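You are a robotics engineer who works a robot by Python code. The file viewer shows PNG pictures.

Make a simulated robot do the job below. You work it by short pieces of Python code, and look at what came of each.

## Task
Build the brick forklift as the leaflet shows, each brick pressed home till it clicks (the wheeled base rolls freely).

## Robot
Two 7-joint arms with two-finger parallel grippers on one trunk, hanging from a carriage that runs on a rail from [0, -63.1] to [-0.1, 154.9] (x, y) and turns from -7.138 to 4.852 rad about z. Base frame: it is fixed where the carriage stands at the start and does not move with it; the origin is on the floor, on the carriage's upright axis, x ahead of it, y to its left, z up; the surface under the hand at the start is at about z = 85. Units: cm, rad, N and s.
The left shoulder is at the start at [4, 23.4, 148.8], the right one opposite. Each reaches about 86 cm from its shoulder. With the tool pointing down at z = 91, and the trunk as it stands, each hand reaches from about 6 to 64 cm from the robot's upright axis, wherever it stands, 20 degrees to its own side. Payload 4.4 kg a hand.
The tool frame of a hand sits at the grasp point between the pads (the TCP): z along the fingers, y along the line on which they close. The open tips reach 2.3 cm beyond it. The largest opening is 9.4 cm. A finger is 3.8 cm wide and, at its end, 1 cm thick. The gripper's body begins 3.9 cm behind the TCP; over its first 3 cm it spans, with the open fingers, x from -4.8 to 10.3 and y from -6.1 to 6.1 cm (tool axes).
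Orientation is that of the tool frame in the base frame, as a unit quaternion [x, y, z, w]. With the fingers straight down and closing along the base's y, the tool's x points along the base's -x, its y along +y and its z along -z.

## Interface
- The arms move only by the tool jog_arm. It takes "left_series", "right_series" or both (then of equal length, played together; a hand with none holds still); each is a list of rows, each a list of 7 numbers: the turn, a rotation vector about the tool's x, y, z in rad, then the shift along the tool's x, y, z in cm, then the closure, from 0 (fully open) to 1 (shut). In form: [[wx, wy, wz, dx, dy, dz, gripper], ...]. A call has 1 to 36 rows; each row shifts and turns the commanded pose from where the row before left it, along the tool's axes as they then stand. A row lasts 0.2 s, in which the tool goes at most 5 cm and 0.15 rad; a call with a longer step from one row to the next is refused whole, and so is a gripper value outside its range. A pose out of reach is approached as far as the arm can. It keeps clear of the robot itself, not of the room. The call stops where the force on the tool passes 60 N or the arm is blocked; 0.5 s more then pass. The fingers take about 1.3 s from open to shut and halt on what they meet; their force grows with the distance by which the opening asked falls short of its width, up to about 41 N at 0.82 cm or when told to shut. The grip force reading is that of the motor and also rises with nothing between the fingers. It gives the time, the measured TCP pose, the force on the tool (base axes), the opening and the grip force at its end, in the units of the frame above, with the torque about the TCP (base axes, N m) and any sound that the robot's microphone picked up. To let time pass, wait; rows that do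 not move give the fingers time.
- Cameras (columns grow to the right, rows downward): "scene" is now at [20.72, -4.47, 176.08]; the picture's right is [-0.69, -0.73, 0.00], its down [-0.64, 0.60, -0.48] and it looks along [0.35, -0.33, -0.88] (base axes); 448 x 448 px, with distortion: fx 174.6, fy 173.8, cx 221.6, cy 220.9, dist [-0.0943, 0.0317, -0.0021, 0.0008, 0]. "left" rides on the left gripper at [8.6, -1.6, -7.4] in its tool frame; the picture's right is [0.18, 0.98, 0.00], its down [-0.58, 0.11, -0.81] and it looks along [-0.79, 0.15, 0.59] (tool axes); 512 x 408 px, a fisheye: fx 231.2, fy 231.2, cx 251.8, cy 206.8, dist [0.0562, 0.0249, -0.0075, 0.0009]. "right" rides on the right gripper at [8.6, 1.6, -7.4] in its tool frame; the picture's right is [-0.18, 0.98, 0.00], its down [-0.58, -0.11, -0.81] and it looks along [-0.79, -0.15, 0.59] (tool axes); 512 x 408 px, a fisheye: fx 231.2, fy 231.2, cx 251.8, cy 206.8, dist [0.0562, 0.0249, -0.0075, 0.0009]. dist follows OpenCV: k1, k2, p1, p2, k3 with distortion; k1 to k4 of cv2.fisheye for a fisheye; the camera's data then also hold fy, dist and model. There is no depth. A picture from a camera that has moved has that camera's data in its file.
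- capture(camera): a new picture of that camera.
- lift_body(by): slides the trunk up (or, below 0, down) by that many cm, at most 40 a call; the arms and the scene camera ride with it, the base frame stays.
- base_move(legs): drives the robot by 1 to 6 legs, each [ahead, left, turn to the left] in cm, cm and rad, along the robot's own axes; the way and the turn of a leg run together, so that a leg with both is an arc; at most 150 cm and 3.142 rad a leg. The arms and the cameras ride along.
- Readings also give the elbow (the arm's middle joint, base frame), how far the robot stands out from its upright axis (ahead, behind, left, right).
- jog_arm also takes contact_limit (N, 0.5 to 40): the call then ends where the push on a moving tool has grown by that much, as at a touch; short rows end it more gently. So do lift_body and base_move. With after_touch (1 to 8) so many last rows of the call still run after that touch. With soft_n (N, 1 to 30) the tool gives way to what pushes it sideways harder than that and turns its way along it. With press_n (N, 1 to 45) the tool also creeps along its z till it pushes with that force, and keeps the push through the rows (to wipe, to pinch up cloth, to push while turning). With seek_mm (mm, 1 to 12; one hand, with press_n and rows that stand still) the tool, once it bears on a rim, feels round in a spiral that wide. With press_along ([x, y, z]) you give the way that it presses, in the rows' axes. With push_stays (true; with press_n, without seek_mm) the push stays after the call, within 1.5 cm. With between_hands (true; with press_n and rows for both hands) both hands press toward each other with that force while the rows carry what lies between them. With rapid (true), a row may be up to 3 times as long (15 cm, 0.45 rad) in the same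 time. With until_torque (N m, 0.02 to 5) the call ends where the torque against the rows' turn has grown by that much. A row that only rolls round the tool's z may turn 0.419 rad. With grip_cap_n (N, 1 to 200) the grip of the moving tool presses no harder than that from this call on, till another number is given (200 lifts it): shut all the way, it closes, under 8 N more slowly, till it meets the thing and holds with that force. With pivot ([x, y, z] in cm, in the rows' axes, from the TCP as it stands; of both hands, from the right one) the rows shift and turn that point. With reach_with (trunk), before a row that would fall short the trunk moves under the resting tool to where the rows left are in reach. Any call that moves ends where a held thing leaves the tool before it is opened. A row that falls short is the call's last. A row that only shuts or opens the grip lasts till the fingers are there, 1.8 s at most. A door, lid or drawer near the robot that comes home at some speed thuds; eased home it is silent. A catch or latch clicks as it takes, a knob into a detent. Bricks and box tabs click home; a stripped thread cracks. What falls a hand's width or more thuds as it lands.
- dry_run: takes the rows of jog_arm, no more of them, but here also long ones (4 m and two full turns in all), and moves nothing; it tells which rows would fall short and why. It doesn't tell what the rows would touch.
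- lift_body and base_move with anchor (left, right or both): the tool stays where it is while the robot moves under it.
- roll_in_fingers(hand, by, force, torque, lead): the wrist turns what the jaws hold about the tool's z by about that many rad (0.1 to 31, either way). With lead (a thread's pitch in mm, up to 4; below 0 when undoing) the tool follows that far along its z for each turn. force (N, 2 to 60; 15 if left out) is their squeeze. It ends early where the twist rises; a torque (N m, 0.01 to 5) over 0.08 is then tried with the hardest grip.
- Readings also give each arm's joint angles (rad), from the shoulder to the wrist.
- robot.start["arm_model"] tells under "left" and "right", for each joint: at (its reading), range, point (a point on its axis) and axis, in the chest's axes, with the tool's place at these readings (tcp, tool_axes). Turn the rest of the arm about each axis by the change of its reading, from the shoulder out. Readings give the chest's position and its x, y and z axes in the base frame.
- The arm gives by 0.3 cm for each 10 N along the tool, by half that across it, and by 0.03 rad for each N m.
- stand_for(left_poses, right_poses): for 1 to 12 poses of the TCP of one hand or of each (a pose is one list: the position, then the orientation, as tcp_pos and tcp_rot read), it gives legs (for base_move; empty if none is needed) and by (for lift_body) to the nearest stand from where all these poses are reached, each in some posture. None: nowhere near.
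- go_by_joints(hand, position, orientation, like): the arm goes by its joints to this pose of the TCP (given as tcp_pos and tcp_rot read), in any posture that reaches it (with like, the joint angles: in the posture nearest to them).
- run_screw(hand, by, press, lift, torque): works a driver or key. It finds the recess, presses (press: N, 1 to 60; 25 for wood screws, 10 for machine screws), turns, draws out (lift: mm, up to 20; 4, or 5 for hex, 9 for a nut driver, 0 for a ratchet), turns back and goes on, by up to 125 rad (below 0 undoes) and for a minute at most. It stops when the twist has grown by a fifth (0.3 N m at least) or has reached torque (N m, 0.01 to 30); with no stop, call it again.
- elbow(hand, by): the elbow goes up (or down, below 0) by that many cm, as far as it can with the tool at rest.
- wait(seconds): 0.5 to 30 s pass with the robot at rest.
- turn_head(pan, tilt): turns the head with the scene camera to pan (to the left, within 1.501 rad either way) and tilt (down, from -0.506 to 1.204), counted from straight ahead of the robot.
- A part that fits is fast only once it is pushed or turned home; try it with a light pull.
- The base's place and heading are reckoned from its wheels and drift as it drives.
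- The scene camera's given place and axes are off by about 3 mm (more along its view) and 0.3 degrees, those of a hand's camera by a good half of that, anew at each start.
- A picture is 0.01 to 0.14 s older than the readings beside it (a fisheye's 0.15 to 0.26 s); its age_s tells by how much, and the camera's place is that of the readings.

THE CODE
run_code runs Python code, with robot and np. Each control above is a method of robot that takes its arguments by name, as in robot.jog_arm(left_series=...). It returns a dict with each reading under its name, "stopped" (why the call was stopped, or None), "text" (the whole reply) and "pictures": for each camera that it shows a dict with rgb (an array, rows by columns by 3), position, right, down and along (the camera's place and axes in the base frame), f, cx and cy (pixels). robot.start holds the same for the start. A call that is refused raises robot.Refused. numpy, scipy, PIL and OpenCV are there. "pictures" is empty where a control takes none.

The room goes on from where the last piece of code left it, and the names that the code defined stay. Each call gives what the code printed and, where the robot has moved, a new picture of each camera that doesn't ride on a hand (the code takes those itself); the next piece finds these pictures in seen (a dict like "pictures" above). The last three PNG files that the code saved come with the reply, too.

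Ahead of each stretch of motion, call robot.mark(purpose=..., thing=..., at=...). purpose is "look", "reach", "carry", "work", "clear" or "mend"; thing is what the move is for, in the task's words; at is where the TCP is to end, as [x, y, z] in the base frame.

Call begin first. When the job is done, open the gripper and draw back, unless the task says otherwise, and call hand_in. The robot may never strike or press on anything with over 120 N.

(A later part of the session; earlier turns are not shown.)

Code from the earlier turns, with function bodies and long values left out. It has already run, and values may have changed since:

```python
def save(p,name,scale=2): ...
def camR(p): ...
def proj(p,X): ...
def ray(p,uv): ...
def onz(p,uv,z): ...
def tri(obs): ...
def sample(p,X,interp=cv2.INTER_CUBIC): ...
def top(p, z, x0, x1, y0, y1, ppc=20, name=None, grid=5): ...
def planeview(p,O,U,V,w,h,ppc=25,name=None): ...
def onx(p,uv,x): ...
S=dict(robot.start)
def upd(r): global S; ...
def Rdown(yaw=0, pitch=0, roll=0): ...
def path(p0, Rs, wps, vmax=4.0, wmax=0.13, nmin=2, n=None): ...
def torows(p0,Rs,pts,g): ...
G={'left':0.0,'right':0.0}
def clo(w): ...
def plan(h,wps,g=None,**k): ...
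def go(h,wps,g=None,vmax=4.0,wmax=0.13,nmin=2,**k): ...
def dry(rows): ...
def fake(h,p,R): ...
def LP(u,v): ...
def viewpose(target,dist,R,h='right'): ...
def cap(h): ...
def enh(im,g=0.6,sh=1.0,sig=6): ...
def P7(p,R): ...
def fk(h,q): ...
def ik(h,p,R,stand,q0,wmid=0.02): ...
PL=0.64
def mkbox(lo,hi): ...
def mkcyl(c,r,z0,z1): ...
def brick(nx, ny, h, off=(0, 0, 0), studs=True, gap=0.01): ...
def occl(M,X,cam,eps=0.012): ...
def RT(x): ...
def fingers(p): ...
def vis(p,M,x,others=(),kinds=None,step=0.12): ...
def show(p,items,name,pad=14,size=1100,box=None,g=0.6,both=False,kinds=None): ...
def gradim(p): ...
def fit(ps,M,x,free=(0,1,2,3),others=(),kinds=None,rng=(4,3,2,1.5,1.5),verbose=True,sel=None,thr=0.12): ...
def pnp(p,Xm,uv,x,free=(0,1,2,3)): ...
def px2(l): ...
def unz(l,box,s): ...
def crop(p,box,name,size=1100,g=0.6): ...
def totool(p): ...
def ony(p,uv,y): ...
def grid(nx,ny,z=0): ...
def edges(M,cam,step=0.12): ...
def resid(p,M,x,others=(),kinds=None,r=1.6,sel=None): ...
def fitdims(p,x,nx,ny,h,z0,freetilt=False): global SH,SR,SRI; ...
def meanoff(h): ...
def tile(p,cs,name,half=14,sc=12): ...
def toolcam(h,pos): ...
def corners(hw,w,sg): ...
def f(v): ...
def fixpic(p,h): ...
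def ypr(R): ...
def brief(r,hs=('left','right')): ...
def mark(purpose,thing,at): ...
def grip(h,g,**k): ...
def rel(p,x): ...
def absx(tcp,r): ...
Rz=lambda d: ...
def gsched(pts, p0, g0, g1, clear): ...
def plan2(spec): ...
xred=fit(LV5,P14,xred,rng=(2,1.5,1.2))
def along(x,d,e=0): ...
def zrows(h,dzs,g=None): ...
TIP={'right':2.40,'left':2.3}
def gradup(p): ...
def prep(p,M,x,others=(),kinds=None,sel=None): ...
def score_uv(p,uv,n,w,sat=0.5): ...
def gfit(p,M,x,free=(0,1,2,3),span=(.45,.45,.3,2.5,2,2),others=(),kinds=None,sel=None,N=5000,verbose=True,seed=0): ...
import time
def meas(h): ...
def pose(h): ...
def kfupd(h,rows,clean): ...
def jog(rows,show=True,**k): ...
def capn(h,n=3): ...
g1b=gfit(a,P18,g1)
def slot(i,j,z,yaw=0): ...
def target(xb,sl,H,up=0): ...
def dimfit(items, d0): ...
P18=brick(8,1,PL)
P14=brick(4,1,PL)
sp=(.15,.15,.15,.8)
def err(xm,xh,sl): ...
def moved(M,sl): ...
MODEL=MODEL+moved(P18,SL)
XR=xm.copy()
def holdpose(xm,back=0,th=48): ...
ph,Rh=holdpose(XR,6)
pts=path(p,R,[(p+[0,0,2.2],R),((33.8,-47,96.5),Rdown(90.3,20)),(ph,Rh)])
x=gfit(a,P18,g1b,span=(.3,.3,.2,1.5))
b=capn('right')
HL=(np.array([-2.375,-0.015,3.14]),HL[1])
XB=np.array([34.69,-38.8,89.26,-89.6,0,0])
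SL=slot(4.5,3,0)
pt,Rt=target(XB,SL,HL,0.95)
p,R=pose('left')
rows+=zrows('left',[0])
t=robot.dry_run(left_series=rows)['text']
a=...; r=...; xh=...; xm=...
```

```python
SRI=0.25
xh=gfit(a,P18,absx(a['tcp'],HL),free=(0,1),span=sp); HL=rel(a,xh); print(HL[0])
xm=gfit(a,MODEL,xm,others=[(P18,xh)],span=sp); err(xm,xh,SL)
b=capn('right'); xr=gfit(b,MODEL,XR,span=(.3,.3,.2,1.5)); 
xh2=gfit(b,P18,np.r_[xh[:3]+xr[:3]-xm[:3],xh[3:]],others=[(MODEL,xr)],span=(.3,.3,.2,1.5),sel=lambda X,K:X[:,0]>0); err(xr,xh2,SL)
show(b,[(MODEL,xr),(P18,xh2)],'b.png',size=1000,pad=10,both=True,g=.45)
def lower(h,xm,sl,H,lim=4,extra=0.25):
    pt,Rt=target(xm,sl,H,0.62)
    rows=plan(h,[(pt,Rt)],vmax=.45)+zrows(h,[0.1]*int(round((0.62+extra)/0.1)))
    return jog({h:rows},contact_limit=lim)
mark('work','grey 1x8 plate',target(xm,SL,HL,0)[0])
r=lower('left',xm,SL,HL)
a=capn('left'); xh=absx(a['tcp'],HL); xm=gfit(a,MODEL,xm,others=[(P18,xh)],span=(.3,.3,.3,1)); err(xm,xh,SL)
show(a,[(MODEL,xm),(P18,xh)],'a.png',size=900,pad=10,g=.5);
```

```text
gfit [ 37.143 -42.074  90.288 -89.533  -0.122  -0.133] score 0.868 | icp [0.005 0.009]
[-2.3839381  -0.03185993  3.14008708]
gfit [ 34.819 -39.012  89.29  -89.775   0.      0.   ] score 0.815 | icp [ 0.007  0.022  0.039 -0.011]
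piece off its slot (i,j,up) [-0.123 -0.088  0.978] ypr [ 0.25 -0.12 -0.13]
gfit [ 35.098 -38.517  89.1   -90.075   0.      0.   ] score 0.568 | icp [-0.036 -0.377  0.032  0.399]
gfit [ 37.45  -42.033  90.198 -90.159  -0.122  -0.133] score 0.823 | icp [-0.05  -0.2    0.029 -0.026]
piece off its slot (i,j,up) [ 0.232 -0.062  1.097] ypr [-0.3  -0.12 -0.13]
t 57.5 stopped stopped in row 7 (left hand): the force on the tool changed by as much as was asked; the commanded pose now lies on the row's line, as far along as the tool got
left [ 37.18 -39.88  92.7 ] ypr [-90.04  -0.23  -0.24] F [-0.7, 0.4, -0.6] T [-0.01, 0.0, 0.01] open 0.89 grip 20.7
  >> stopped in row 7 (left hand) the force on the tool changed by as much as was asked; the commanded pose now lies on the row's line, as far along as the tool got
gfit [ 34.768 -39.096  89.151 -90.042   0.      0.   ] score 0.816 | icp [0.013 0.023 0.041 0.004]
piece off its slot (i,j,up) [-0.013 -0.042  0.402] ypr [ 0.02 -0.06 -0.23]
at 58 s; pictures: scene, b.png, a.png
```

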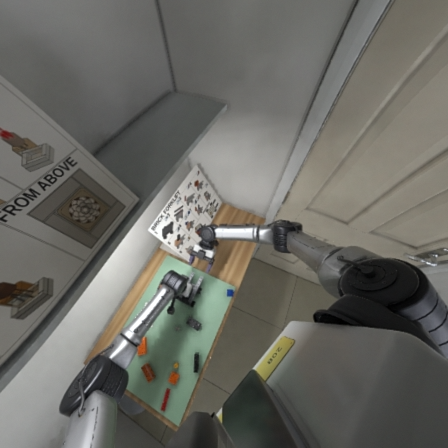

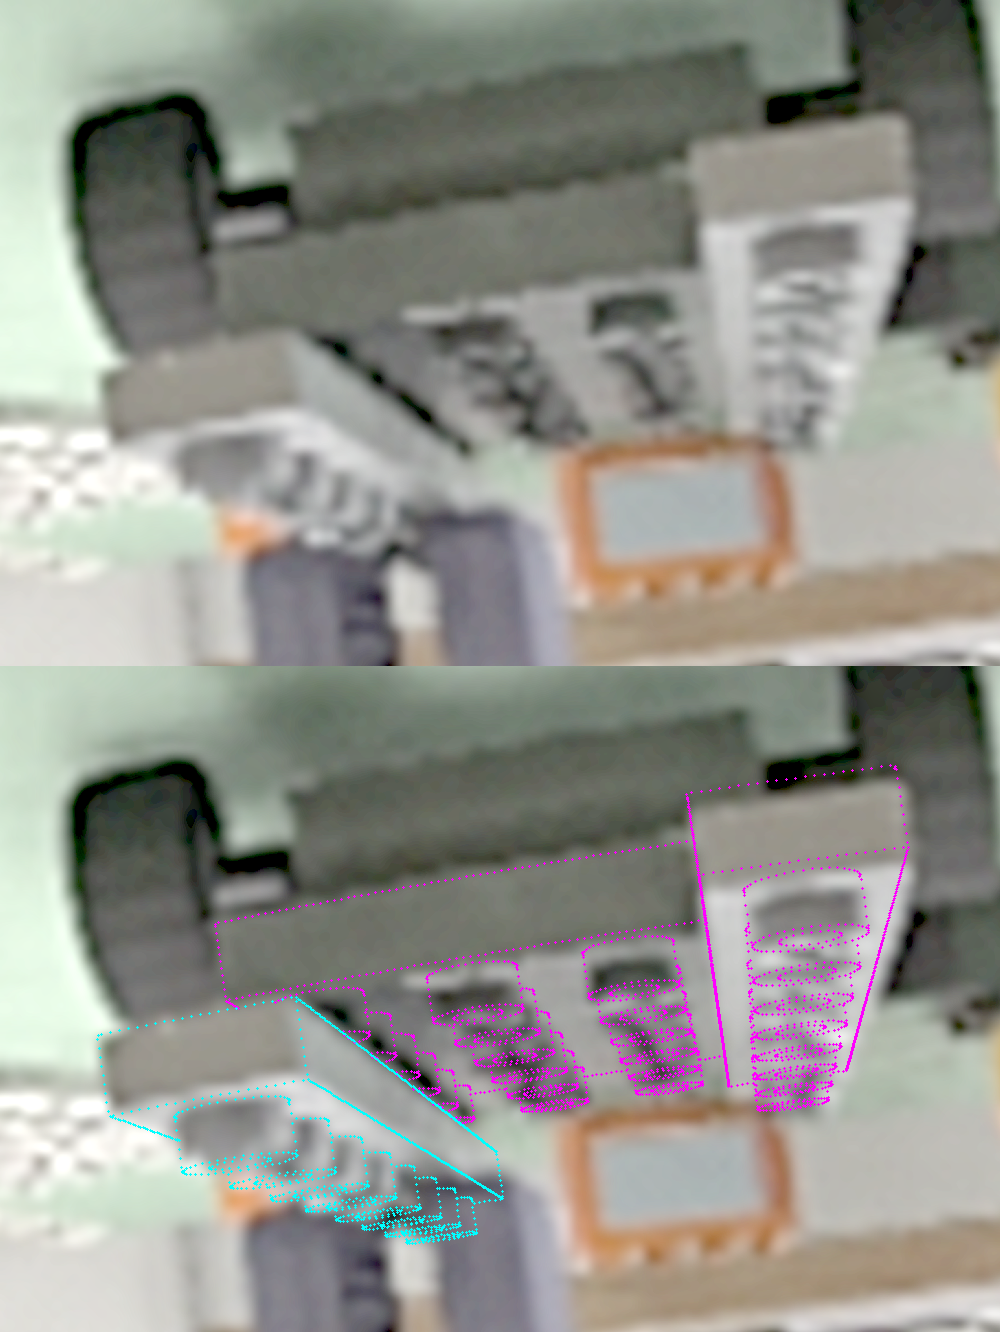

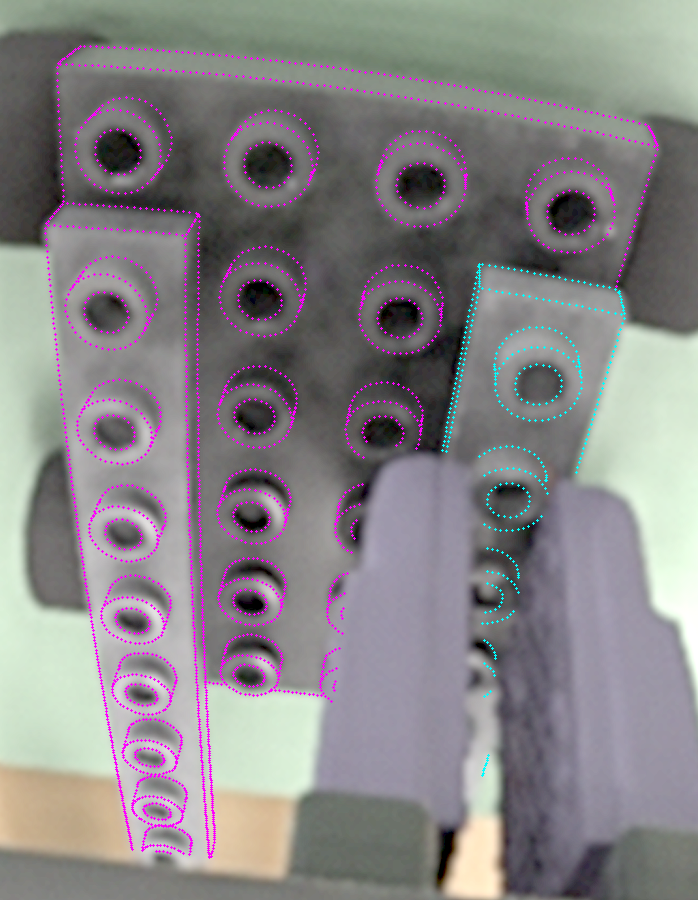

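```python
rows=[[0,0,0,-0.01,0.03,0.1,1.0]]+zrows('left',[0.16]*7)
r=jog({'left':rows},contact_limit=28)
a=capn('left'); xh=gfit(a,P18,absx(a['tcp'],HL),free=(0,1),span=sp); xm=gfit(a,MODEL,xm,others=[(P18,xh)],span=(.3,.3,.3,1)); err(xm,xh,SL)
b=capn('right'); crop(b,(190,70,320,160),'b.png',1100,.45);
```

```text
t 59.6 stopped None
left [ 37.25 -40.08  92.47] ypr [-89.99  -0.49  -0.38] F [-4.8, -0.5, 22.4] T [-0.02, 0.16, -0.02] open 0.9 grip 20.3
  >> heard click
gfit [ 37.202 -42.492  89.349 -89.973  -0.326  -0.37 ] score 0.813 | icp [0.003 0.005]
gfit [ 34.827 -39.311  89.251 -90.082   0.      0.   ] score 0.797 | icp [0.007 0.027 0.047 0.028]
piece off its slot (i,j,up) [-0.011 -0.023  0.075] ypr [ 0.1  -0.33 -0.37]
at 60 s; pictures: scene, b.png
```

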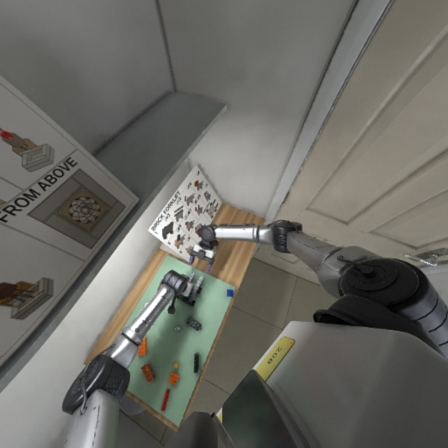

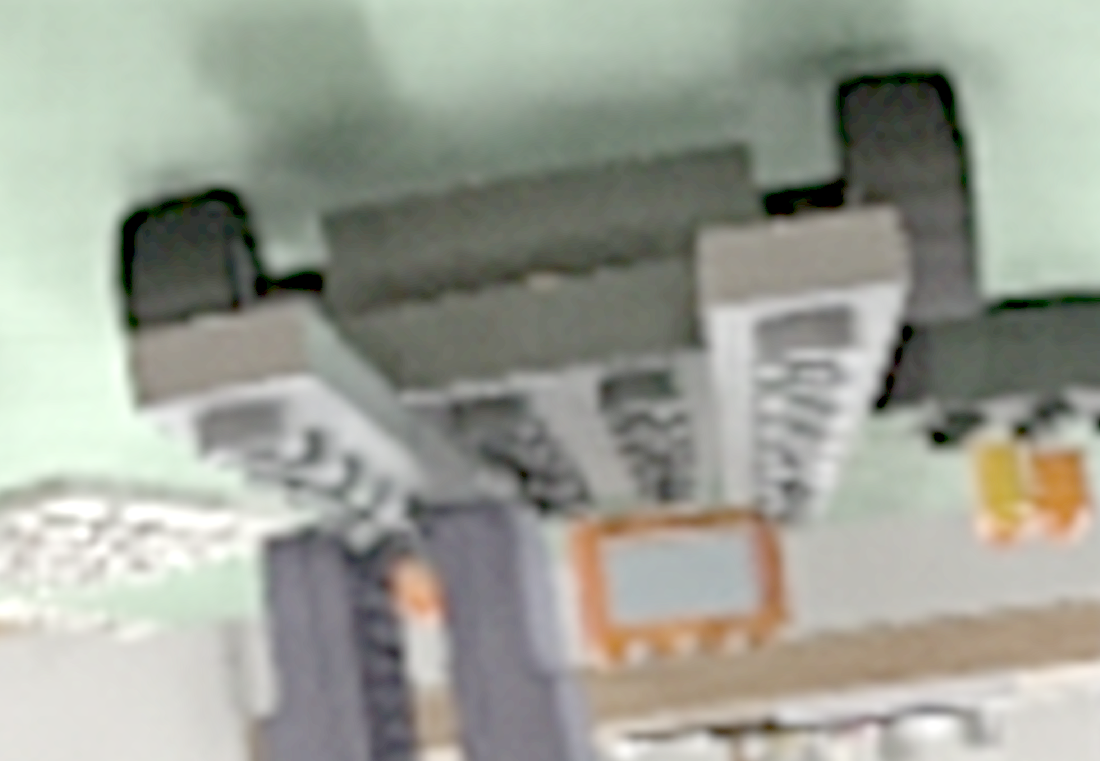

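```python
MODEL=MODEL+moved(P18,SL); XB=xm.copy()
bx=(190,70); sc_=1100/130
Xe=np.array([[9.6,3.19,0],[9.6,1.61,0],[9.6,3.19,PL],[9.6,1.61,PL],[9.6,-1.61,0],[9.6,-3.19,0],[9.6,-1.61,PL],[9.6,-3.19,PL]])
xr=pnp(b,Xe,unz([(128,334),(303,299),(136,406),(311,372),(697,233),(899,204),(704,306),(908,280)],bx,sc_),XR,free=(0,1,2))
XR=xr.copy()
def unload(h,extra=0.0):
    F=np.mean([S[h+'_wrist_force'][2]]); d=max(F,0)*0.032+extra
    n=max(1,int(np.ceil(d/0.5))); return zrows(h,[-d/n]*n)
def fwd(yaw): return np.array([np.cos(np.radians(yaw)),np.sin(np.radians(yaw))])
yawr=xred[3]-90; tr=np.r_[xred[:2]-1.2*fwd(yawr),92.8]
mark('clear','grey 1x8 plate',pose('left')[0]+[0,0,3])
r=jog({'left':unload('left')+zrows('left',[0],clo(2.0))})
pl,Rl=pose('left'); ph,Rh=holdpose(XR); print(ph)
rows=plan2({'left':dict(w=[(pl+[0,0,2.5],Rl),((34,-28,96),Rdown(-112)),(tr+[0.5,-3,2.5],Rdown(yawr+4)),(tr,Rdown(yawr))],g=clo(7.3),clear=2),
            'right':dict(w=[(ph,Rh)],g=clo(7.6))})
for h in rows: rows[h]+=[[0,0,0,0,0,0,rows[h][-1][6]]]
t=robot.dry_run(left_series=rows['left'],right_series=rows['right'])['text']; print(t)
if 'every row is in reach' in t:
    mark('reach','red 1x4 plate',tr)
    r=jog(rows)
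    a=capn('left'); save(a,'a.png'); b=capn('right'); save(b,'b.png')
```

```text
pnp [ 34.944 -39.157  89.286 -89.547   0.      0.   ] [-0.5  0.2  0.3 -0.2 -0.3  0.4  0.7  0.   0.1 -0.4 -0.6 -0.1  0.6  0.1 -0.2  0. ]
t 60.8 stopped None
left [ 37.35 -39.68  92.31] ypr [-89.99   0.05  -0.29] F [0.1, 0.0, 0.4] T [-0.01, 0.0, 0.01] open 1.99 grip 0.1
[ 35.02247469 -49.06554088  90.82506951]
every row is in reach
t 64.2 stopped None
left [24.97  0.35 92.68] ypr [-168.14   -0.04    0.08] F [0.6, 0.1, -0.5] T [0.0, 0.01, 0.03] open 7.27 grip 0.0
right [ 34.92 -49.08  90.79] ypr [ 90.17 -47.78   0.29] F [-0.1, -0.3, -0.2] T [-0.01, -0.02, 0.01] open 7.59 grip 0.1
at 64 s; pictures: scene, a.png, b.png
```

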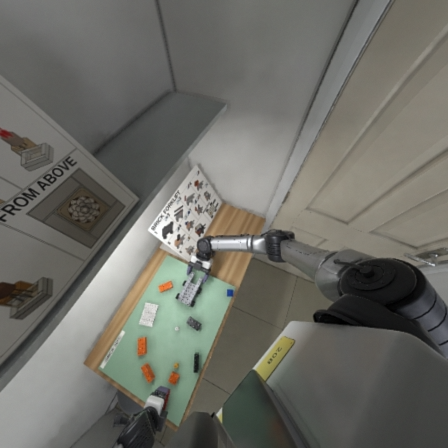

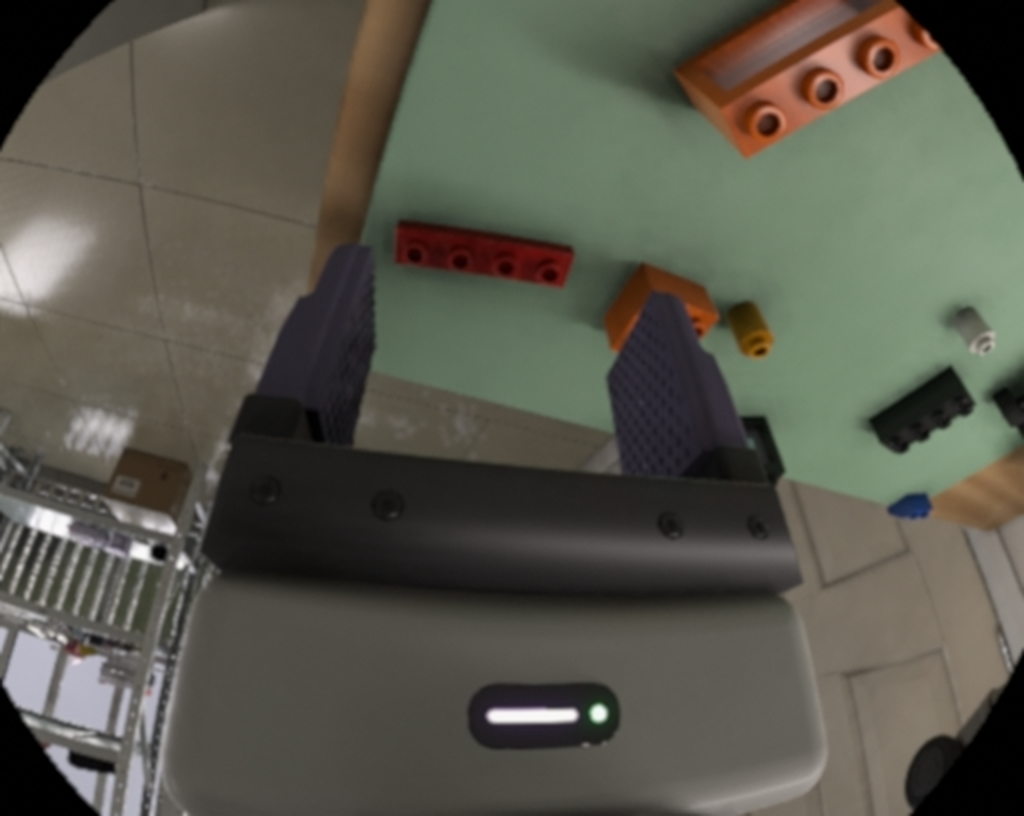

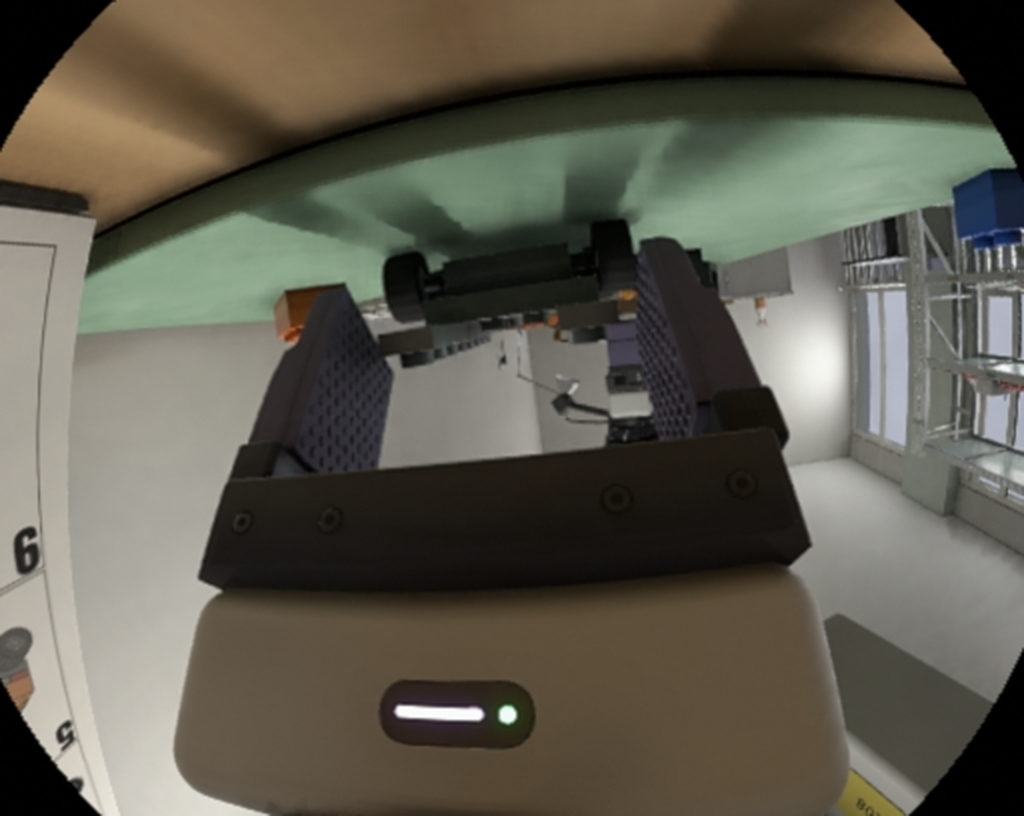

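```python
RV12=b; LV10=a
SRI=0.28
xr=gfit(b,MODEL,XR+[0,.3,0,0,0,0],free=(0,1,2),span=(.3,.8,.25),kinds=['top','bot','v','sv'],sel=lambda X,K:X[:,0]>4)
show(b,[(MODEL,xr)],'b.png',size=1200,pad=14,both=True,g=.45,kinds=['top','bot','v','sv'])
t,R=RT(xr); print('fork end in tool',b['tcp'][1].inv().apply(R.apply([[9.6,3.2,.3],[9.6,-3.2,.3]])+t-b['tcp'][0]))
SRI=0.25
ZL=86.10
xred=gfit(a,P14,np.r_[xred[:2],ZL,xred[3]],free=(0,1,3),span=(.5,.5,.2,3))
print(rel(a,xred)[0])
print('spare',onz(a,px2([(644,264),(604,321)]),ZL))
WIN=[mkbox([-3.19,-.79,0],[3.19,.79,3.84])]+brick(4,1,3.84)[1:]
xwo=gfit(a,WIN,[34.9,-4.4,ZL,155],free=(0,1,3),span=(.8,.8,.2,3))
show(a,[(P14,xred),(WIN,xwo)],'a.png',size=1300,pad=14);
```

```text
gfit [ 34.938 -38.889  89.227 -89.547   0.      0.   ] score 0.718 | icp [0.018 0.028 0.008]
fork end in tool [[ 0.51082687 -3.30823277  1.28962058]
 [ 0.53178824  3.09172538  1.29943238]]
gfit [ 24.272   0.831  86.1   -78.405   0.      0.   ] score 0.778 | icp [ 0.004 -0.014 -0.091]
[-0.57841333 -0.61417616  6.57763568]
spare [[25.97888934 -4.80685277 86.1       ]
 [22.87121428 -4.93539318 86.1       ]]
gfit [ 34.685  -3.623  86.1   154.263   0.      0.   ] score 0.760 | icp [-0.006 -0.053 -0.353]
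at 64 s; pictures: b.png, a.png
```

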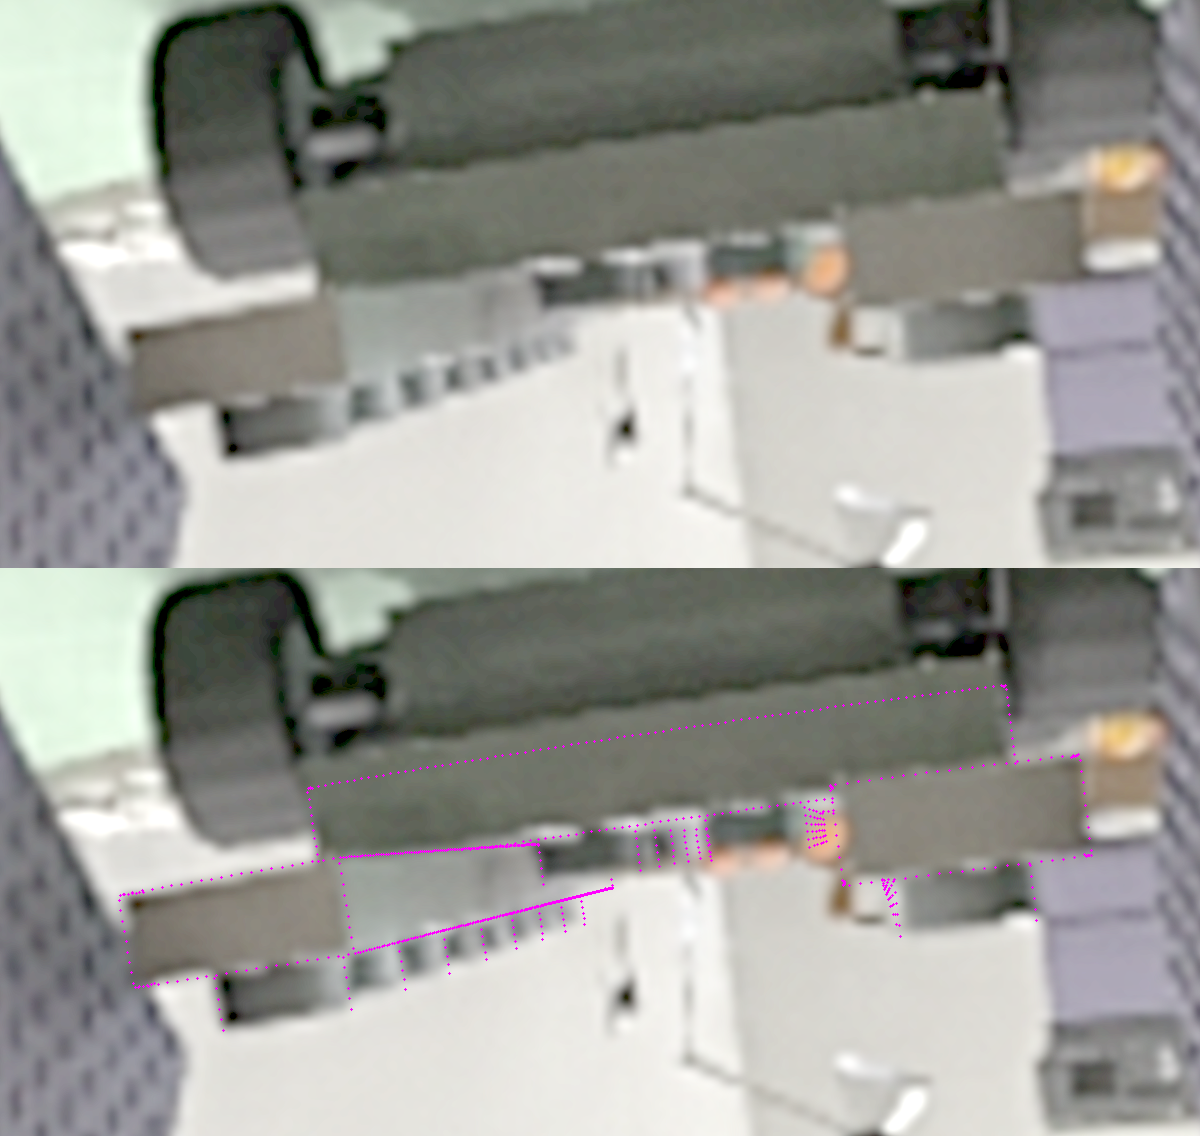

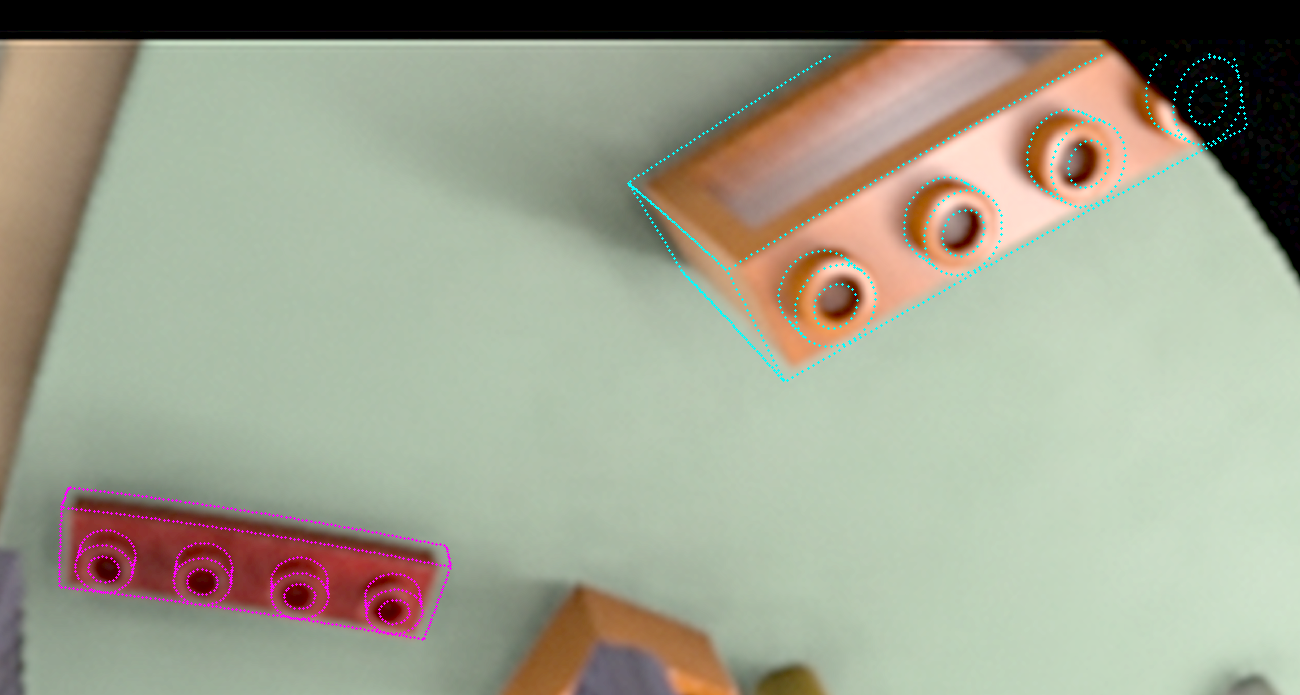

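```python
xq=gfit(a,P14,xred,span=(.4,.4,.4,2),kinds=['st','si','sb']); xq2=gfit(a,WIN,xwo,span=(.3,.3,.4,2),kinds=['st','si','sb'])
mark('work','wheeled base (hold it by the forks)',pose('right')[0])
r=jog({'right':[[0,0,0,-0.13,-0.11,0.15,G['right']],[0,0,0,0,0,0,1.0]]},grip_cap_n=12)
yawr=xred[3]-90; tr=np.r_[xred[:2]-1.2*fwd(yawr),ZL+TIP['left']+0.2]
mark('reach','red 1x4 plate',tr)
rows=plan('left',[(tr+[0,0,1.5],Rdown(yawr)),(tr,Rdown(yawr))],vmax=1.5)+zrows('left',[0])
r=jog({'left':rows},contact_limit=5)
a=capn('left'); LV11=a
x=gfit(a,P14,xred,span=(.3,.3,.3,2)); print(rel(a,x)[0]);x=gfit(a,P14,x,span=(.2,.2,.2,1),kinds=['st','si','sb']); print(rel(a,x)[0])
show(a,[(P14,x)],'a.png',size=1200,pad=30,both=True);
```

```text
gfit [ 23.92    0.738  85.544 -78.37    0.      0.   ] score 0.847 | icp [-0.012  0.001  0.01  -0.161]
gfit [ 34.743  -3.992  85.532 154.603   0.      0.   ] score 1.087 | icp [ 0.01  -0.028 -0.039  0.059]
t 69.4 stopped None
right [ 35.06 -48.91  90.75] ypr [ 90.27 -47.79   0.06] F [1.0, 0.9, -0.2] T [-0.01, 0.0, -0.03] open 5.99 grip 8.4
t 71.5 stopped None
left [25.45  1.09 88.75] ypr [-168.47   -0.01    0.  ] F [0.0, 0.2, 0.2] T [-0.03, 0.03, 0.0] open 7.27 grip 0.0
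gfit [ 23.76    0.442  85.987 -78.022   0.      0.   ] score 0.807 | icp [-0.026 -0.008 -0.007 -0.014]
[-1.80151339  0.29671289  2.76330937]
gfit [ 23.866   0.488  86.084 -78.102   0.      0.   ] score 0.844 | icp [ 0.005  0.006  0.042 -0.463]
[-1.67195399  0.269659    2.64184915]
at 72 s; pictures: scene, a.png
```

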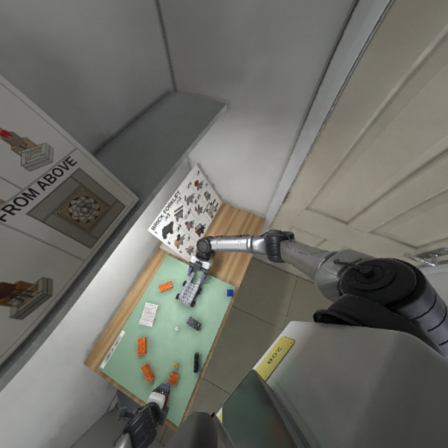

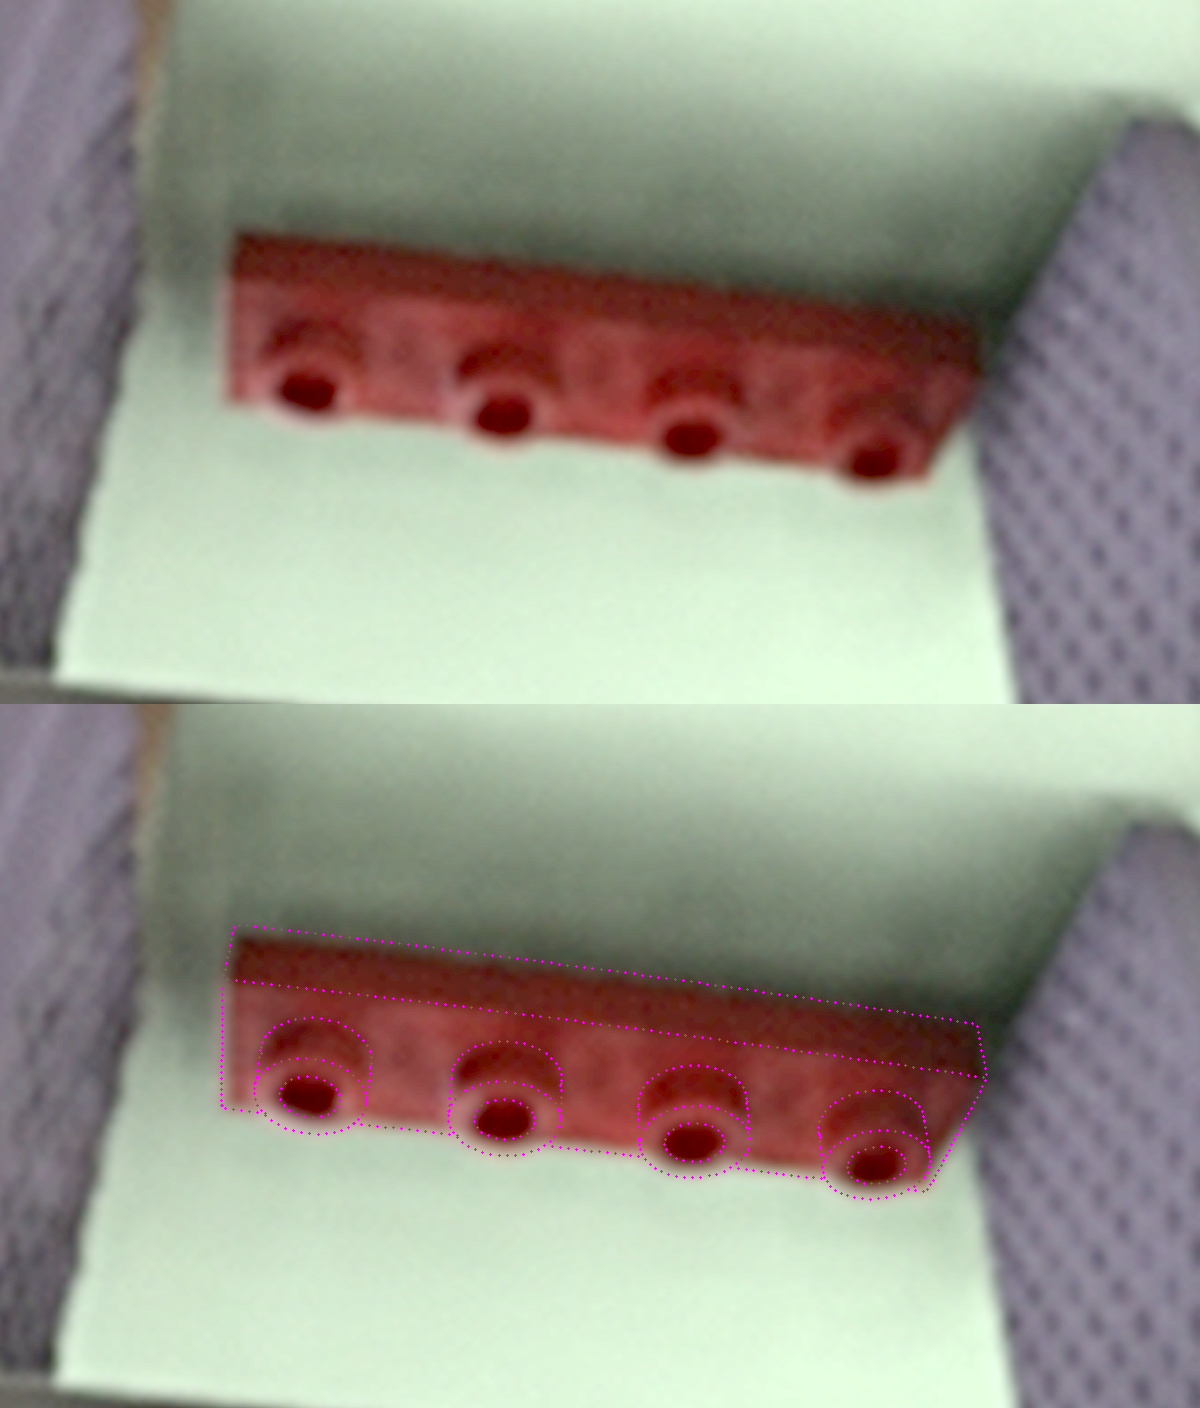

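```python
time.sleep(0.6)
b=capn('right'); save(b,'b.png'); crop(b,(160,100,350,210),'c.png',1330,.45)
r=upd(robot.wait(seconds=0.5)); brief(r)
a2=capn('left'); x=gfit(a2,P14,x,span=(.2,.2,.2,1),kinds=['st','si','sb']); print(rel(a2,x)[0])
b2=capn('right'); crop(b2,(160,100,350,210),'a.png',1330,.45)
```

```text
t 75.9 stopped None
left [25.45  1.09 88.75] ypr [-168.47   -0.01    0.  ] F [-0.2, -0.6, -0.5] T [0.02, 0.03, 0.01] open 7.27 grip 0.1
right [ 35.06 -48.91  90.75] ypr [ 90.27 -47.79   0.06] F [0.5, 0.3, 0.7] T [0.02, 0.0, -0.02] open 5.98 grip 7.4
  >> left_mean force [0.12, -0.03, 0.14]
  >> right_mean force [0.0, -0.1, -0.05]
gfit [ 23.863   0.503  86.086 -78.425   0.      0.   ] score 0.816 | icp [ 0.012  0.014  0.046 -0.37 ]
[-1.66736644  0.25132123  2.63737294]
at 78 s; pictures: scene, b.png, c.png, a.png
```

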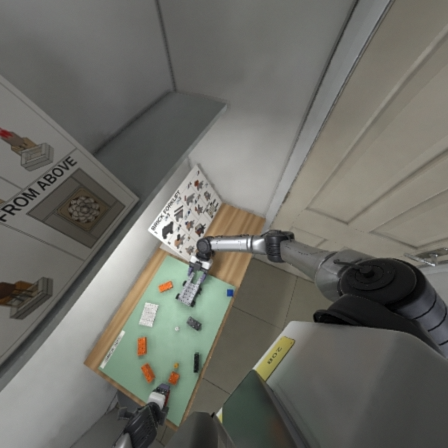

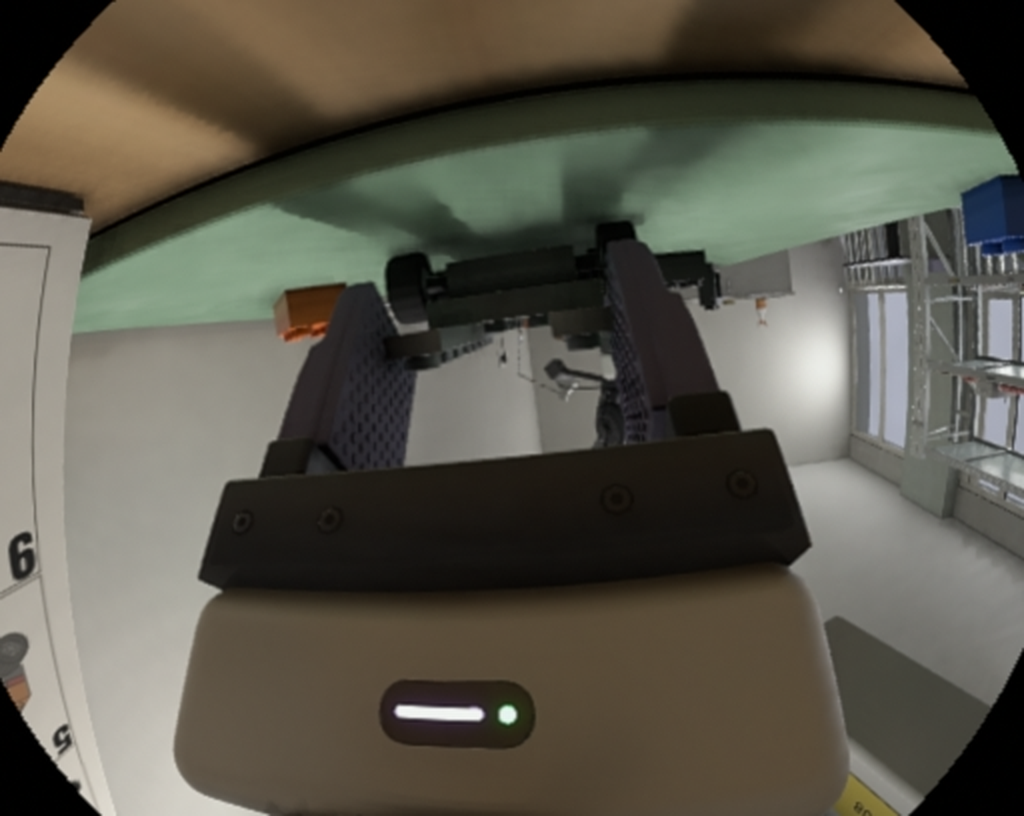

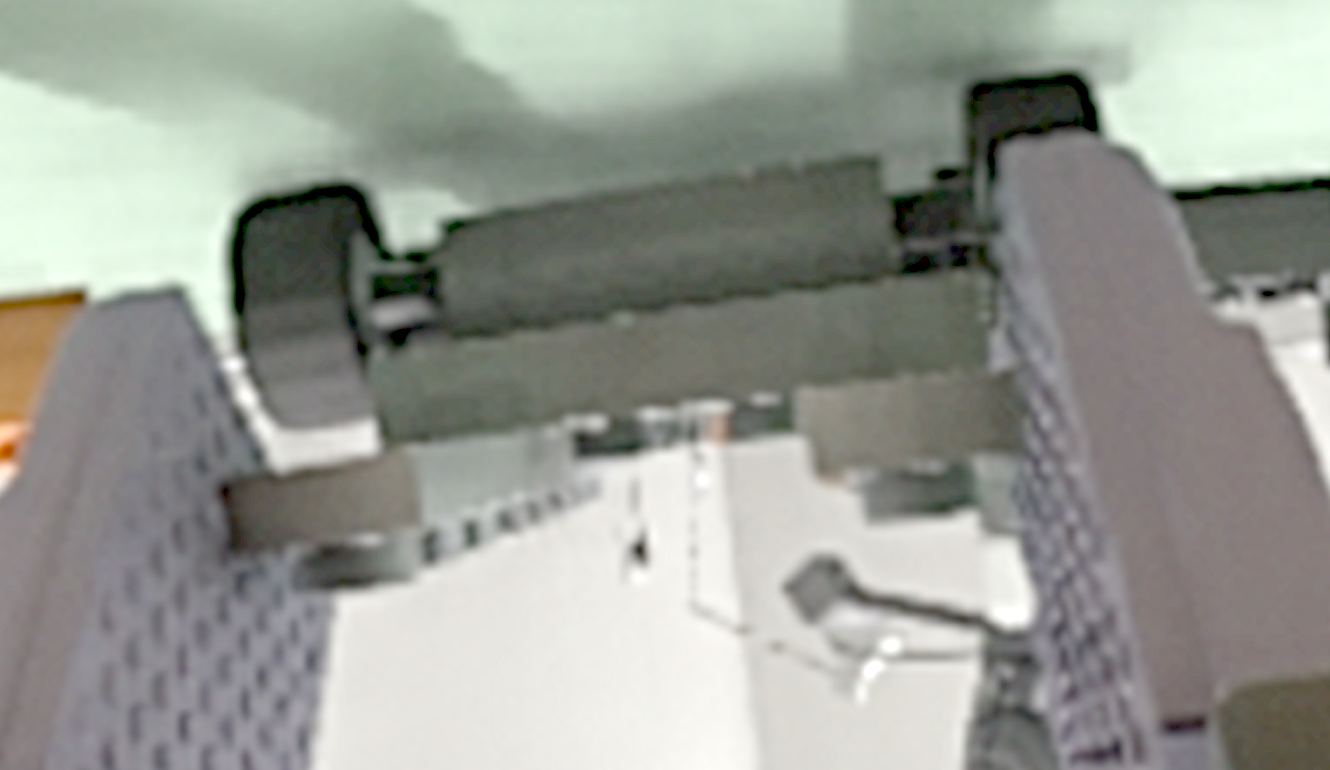

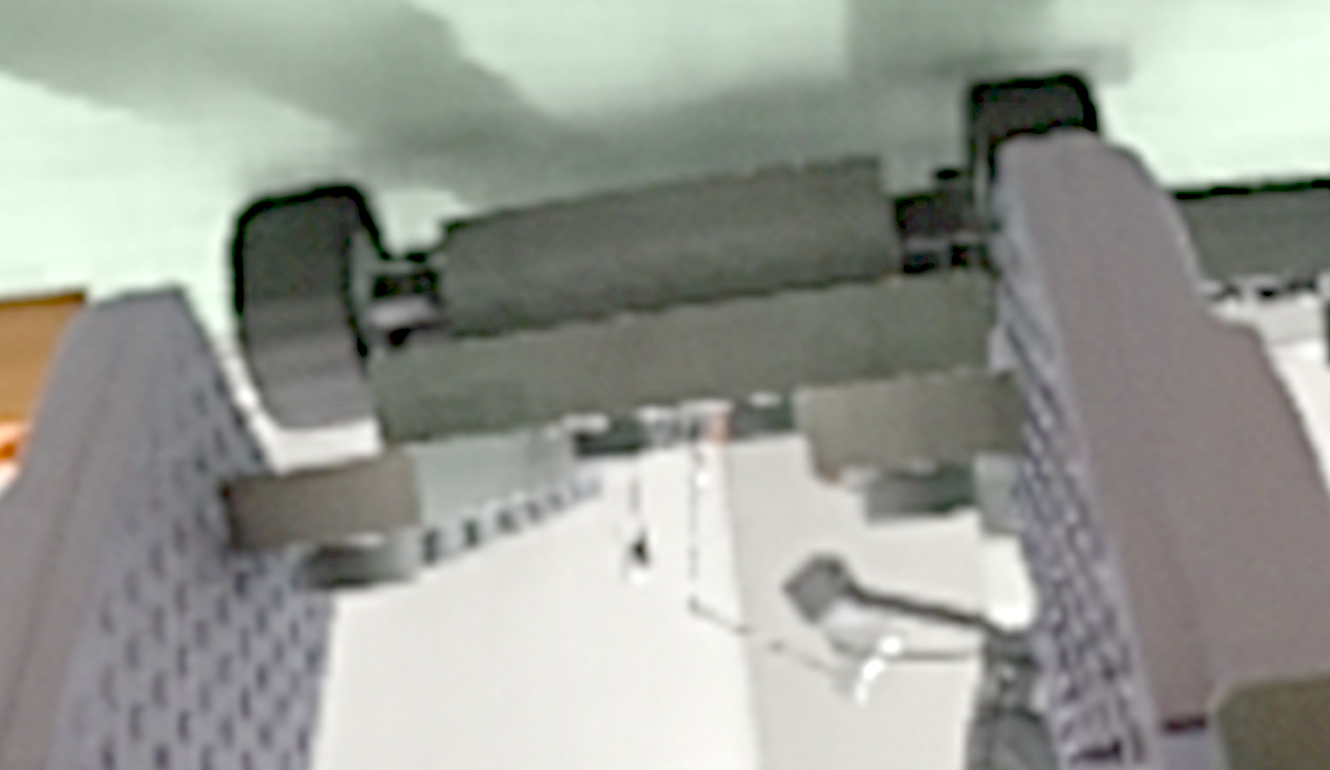

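```python
mark('work','wheeled base (hold it by the forks)',pose('right')[0])
r=grip('right',clo(6.18))
mark('reach','red 1x4 plate',pose('left')[0])
e=rel(a2,x)[0]; d=e-np.array([-1.25,0,TIP['left']+0.17]); print(d)
r=jog({'left':[[0,0,0,float(d[0]),float(d[1]),float(d[2]),G['left']],[0,0,0,0,0,0,1.0]]},grip_cap_n=25)
def settle(t=0.45): time.sleep(t)
settle(); a=capn('left'); LV12=a
x=gfit(a,P14,x,span=(.2,.2,.2,1.5),kinds=['st','si','sb']); print(rel(a,x)[0]);x_=gfit(a,P14,x,span=(.2,.2,.2,1.5)); print(rel(a,x_)[0])
show(a,[(P14,x)],'a.png',size=1200,pad=30,both=True)
b=capn('right'); crop(b,(160,100,350,210),'b.png',1330,.45); print(S['right_opening'],S['right_grasp_force'])
```

```text
t 78.8 stopped None
right [ 35.07 -48.92  90.73] ypr [ 90.31 -47.8   -0.05] F [0.4, -0.8, 0.2] T [0.05, 0.06, -0.01] open 6.46 grip 0.1
  >> left_mean force [-0.1, -0.45, 0.07]
  >> right_mean force [-0.05, 0.1, 0.13]
[-0.41736644  0.25132123  0.04444176]
t 80.1 stopped None
left [25.12  0.75 88.64] ypr [-168.49   -0.02    0.01] F [0.8, 0.0, 0.9] T [0.04, 0.03, 0.02] open 6.33 grip 24.6
gfit [ 23.866   0.492  86.079 -78.633   0.      0.   ] score 0.775 | icp [ 0.058  0.027  0.087 -0.383]
[-1.25133479 -0.00974905  2.51967382]
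gfit [ 23.781   0.455  85.997 -78.725   0.      0.   ] score 0.698 | icp [-0.005  0.008  0.021  0.004]
[-1.37501742  0.01219091  2.63514094]
6.25 3.3
at 80 s; pictures: scene, a.png, b.png
```

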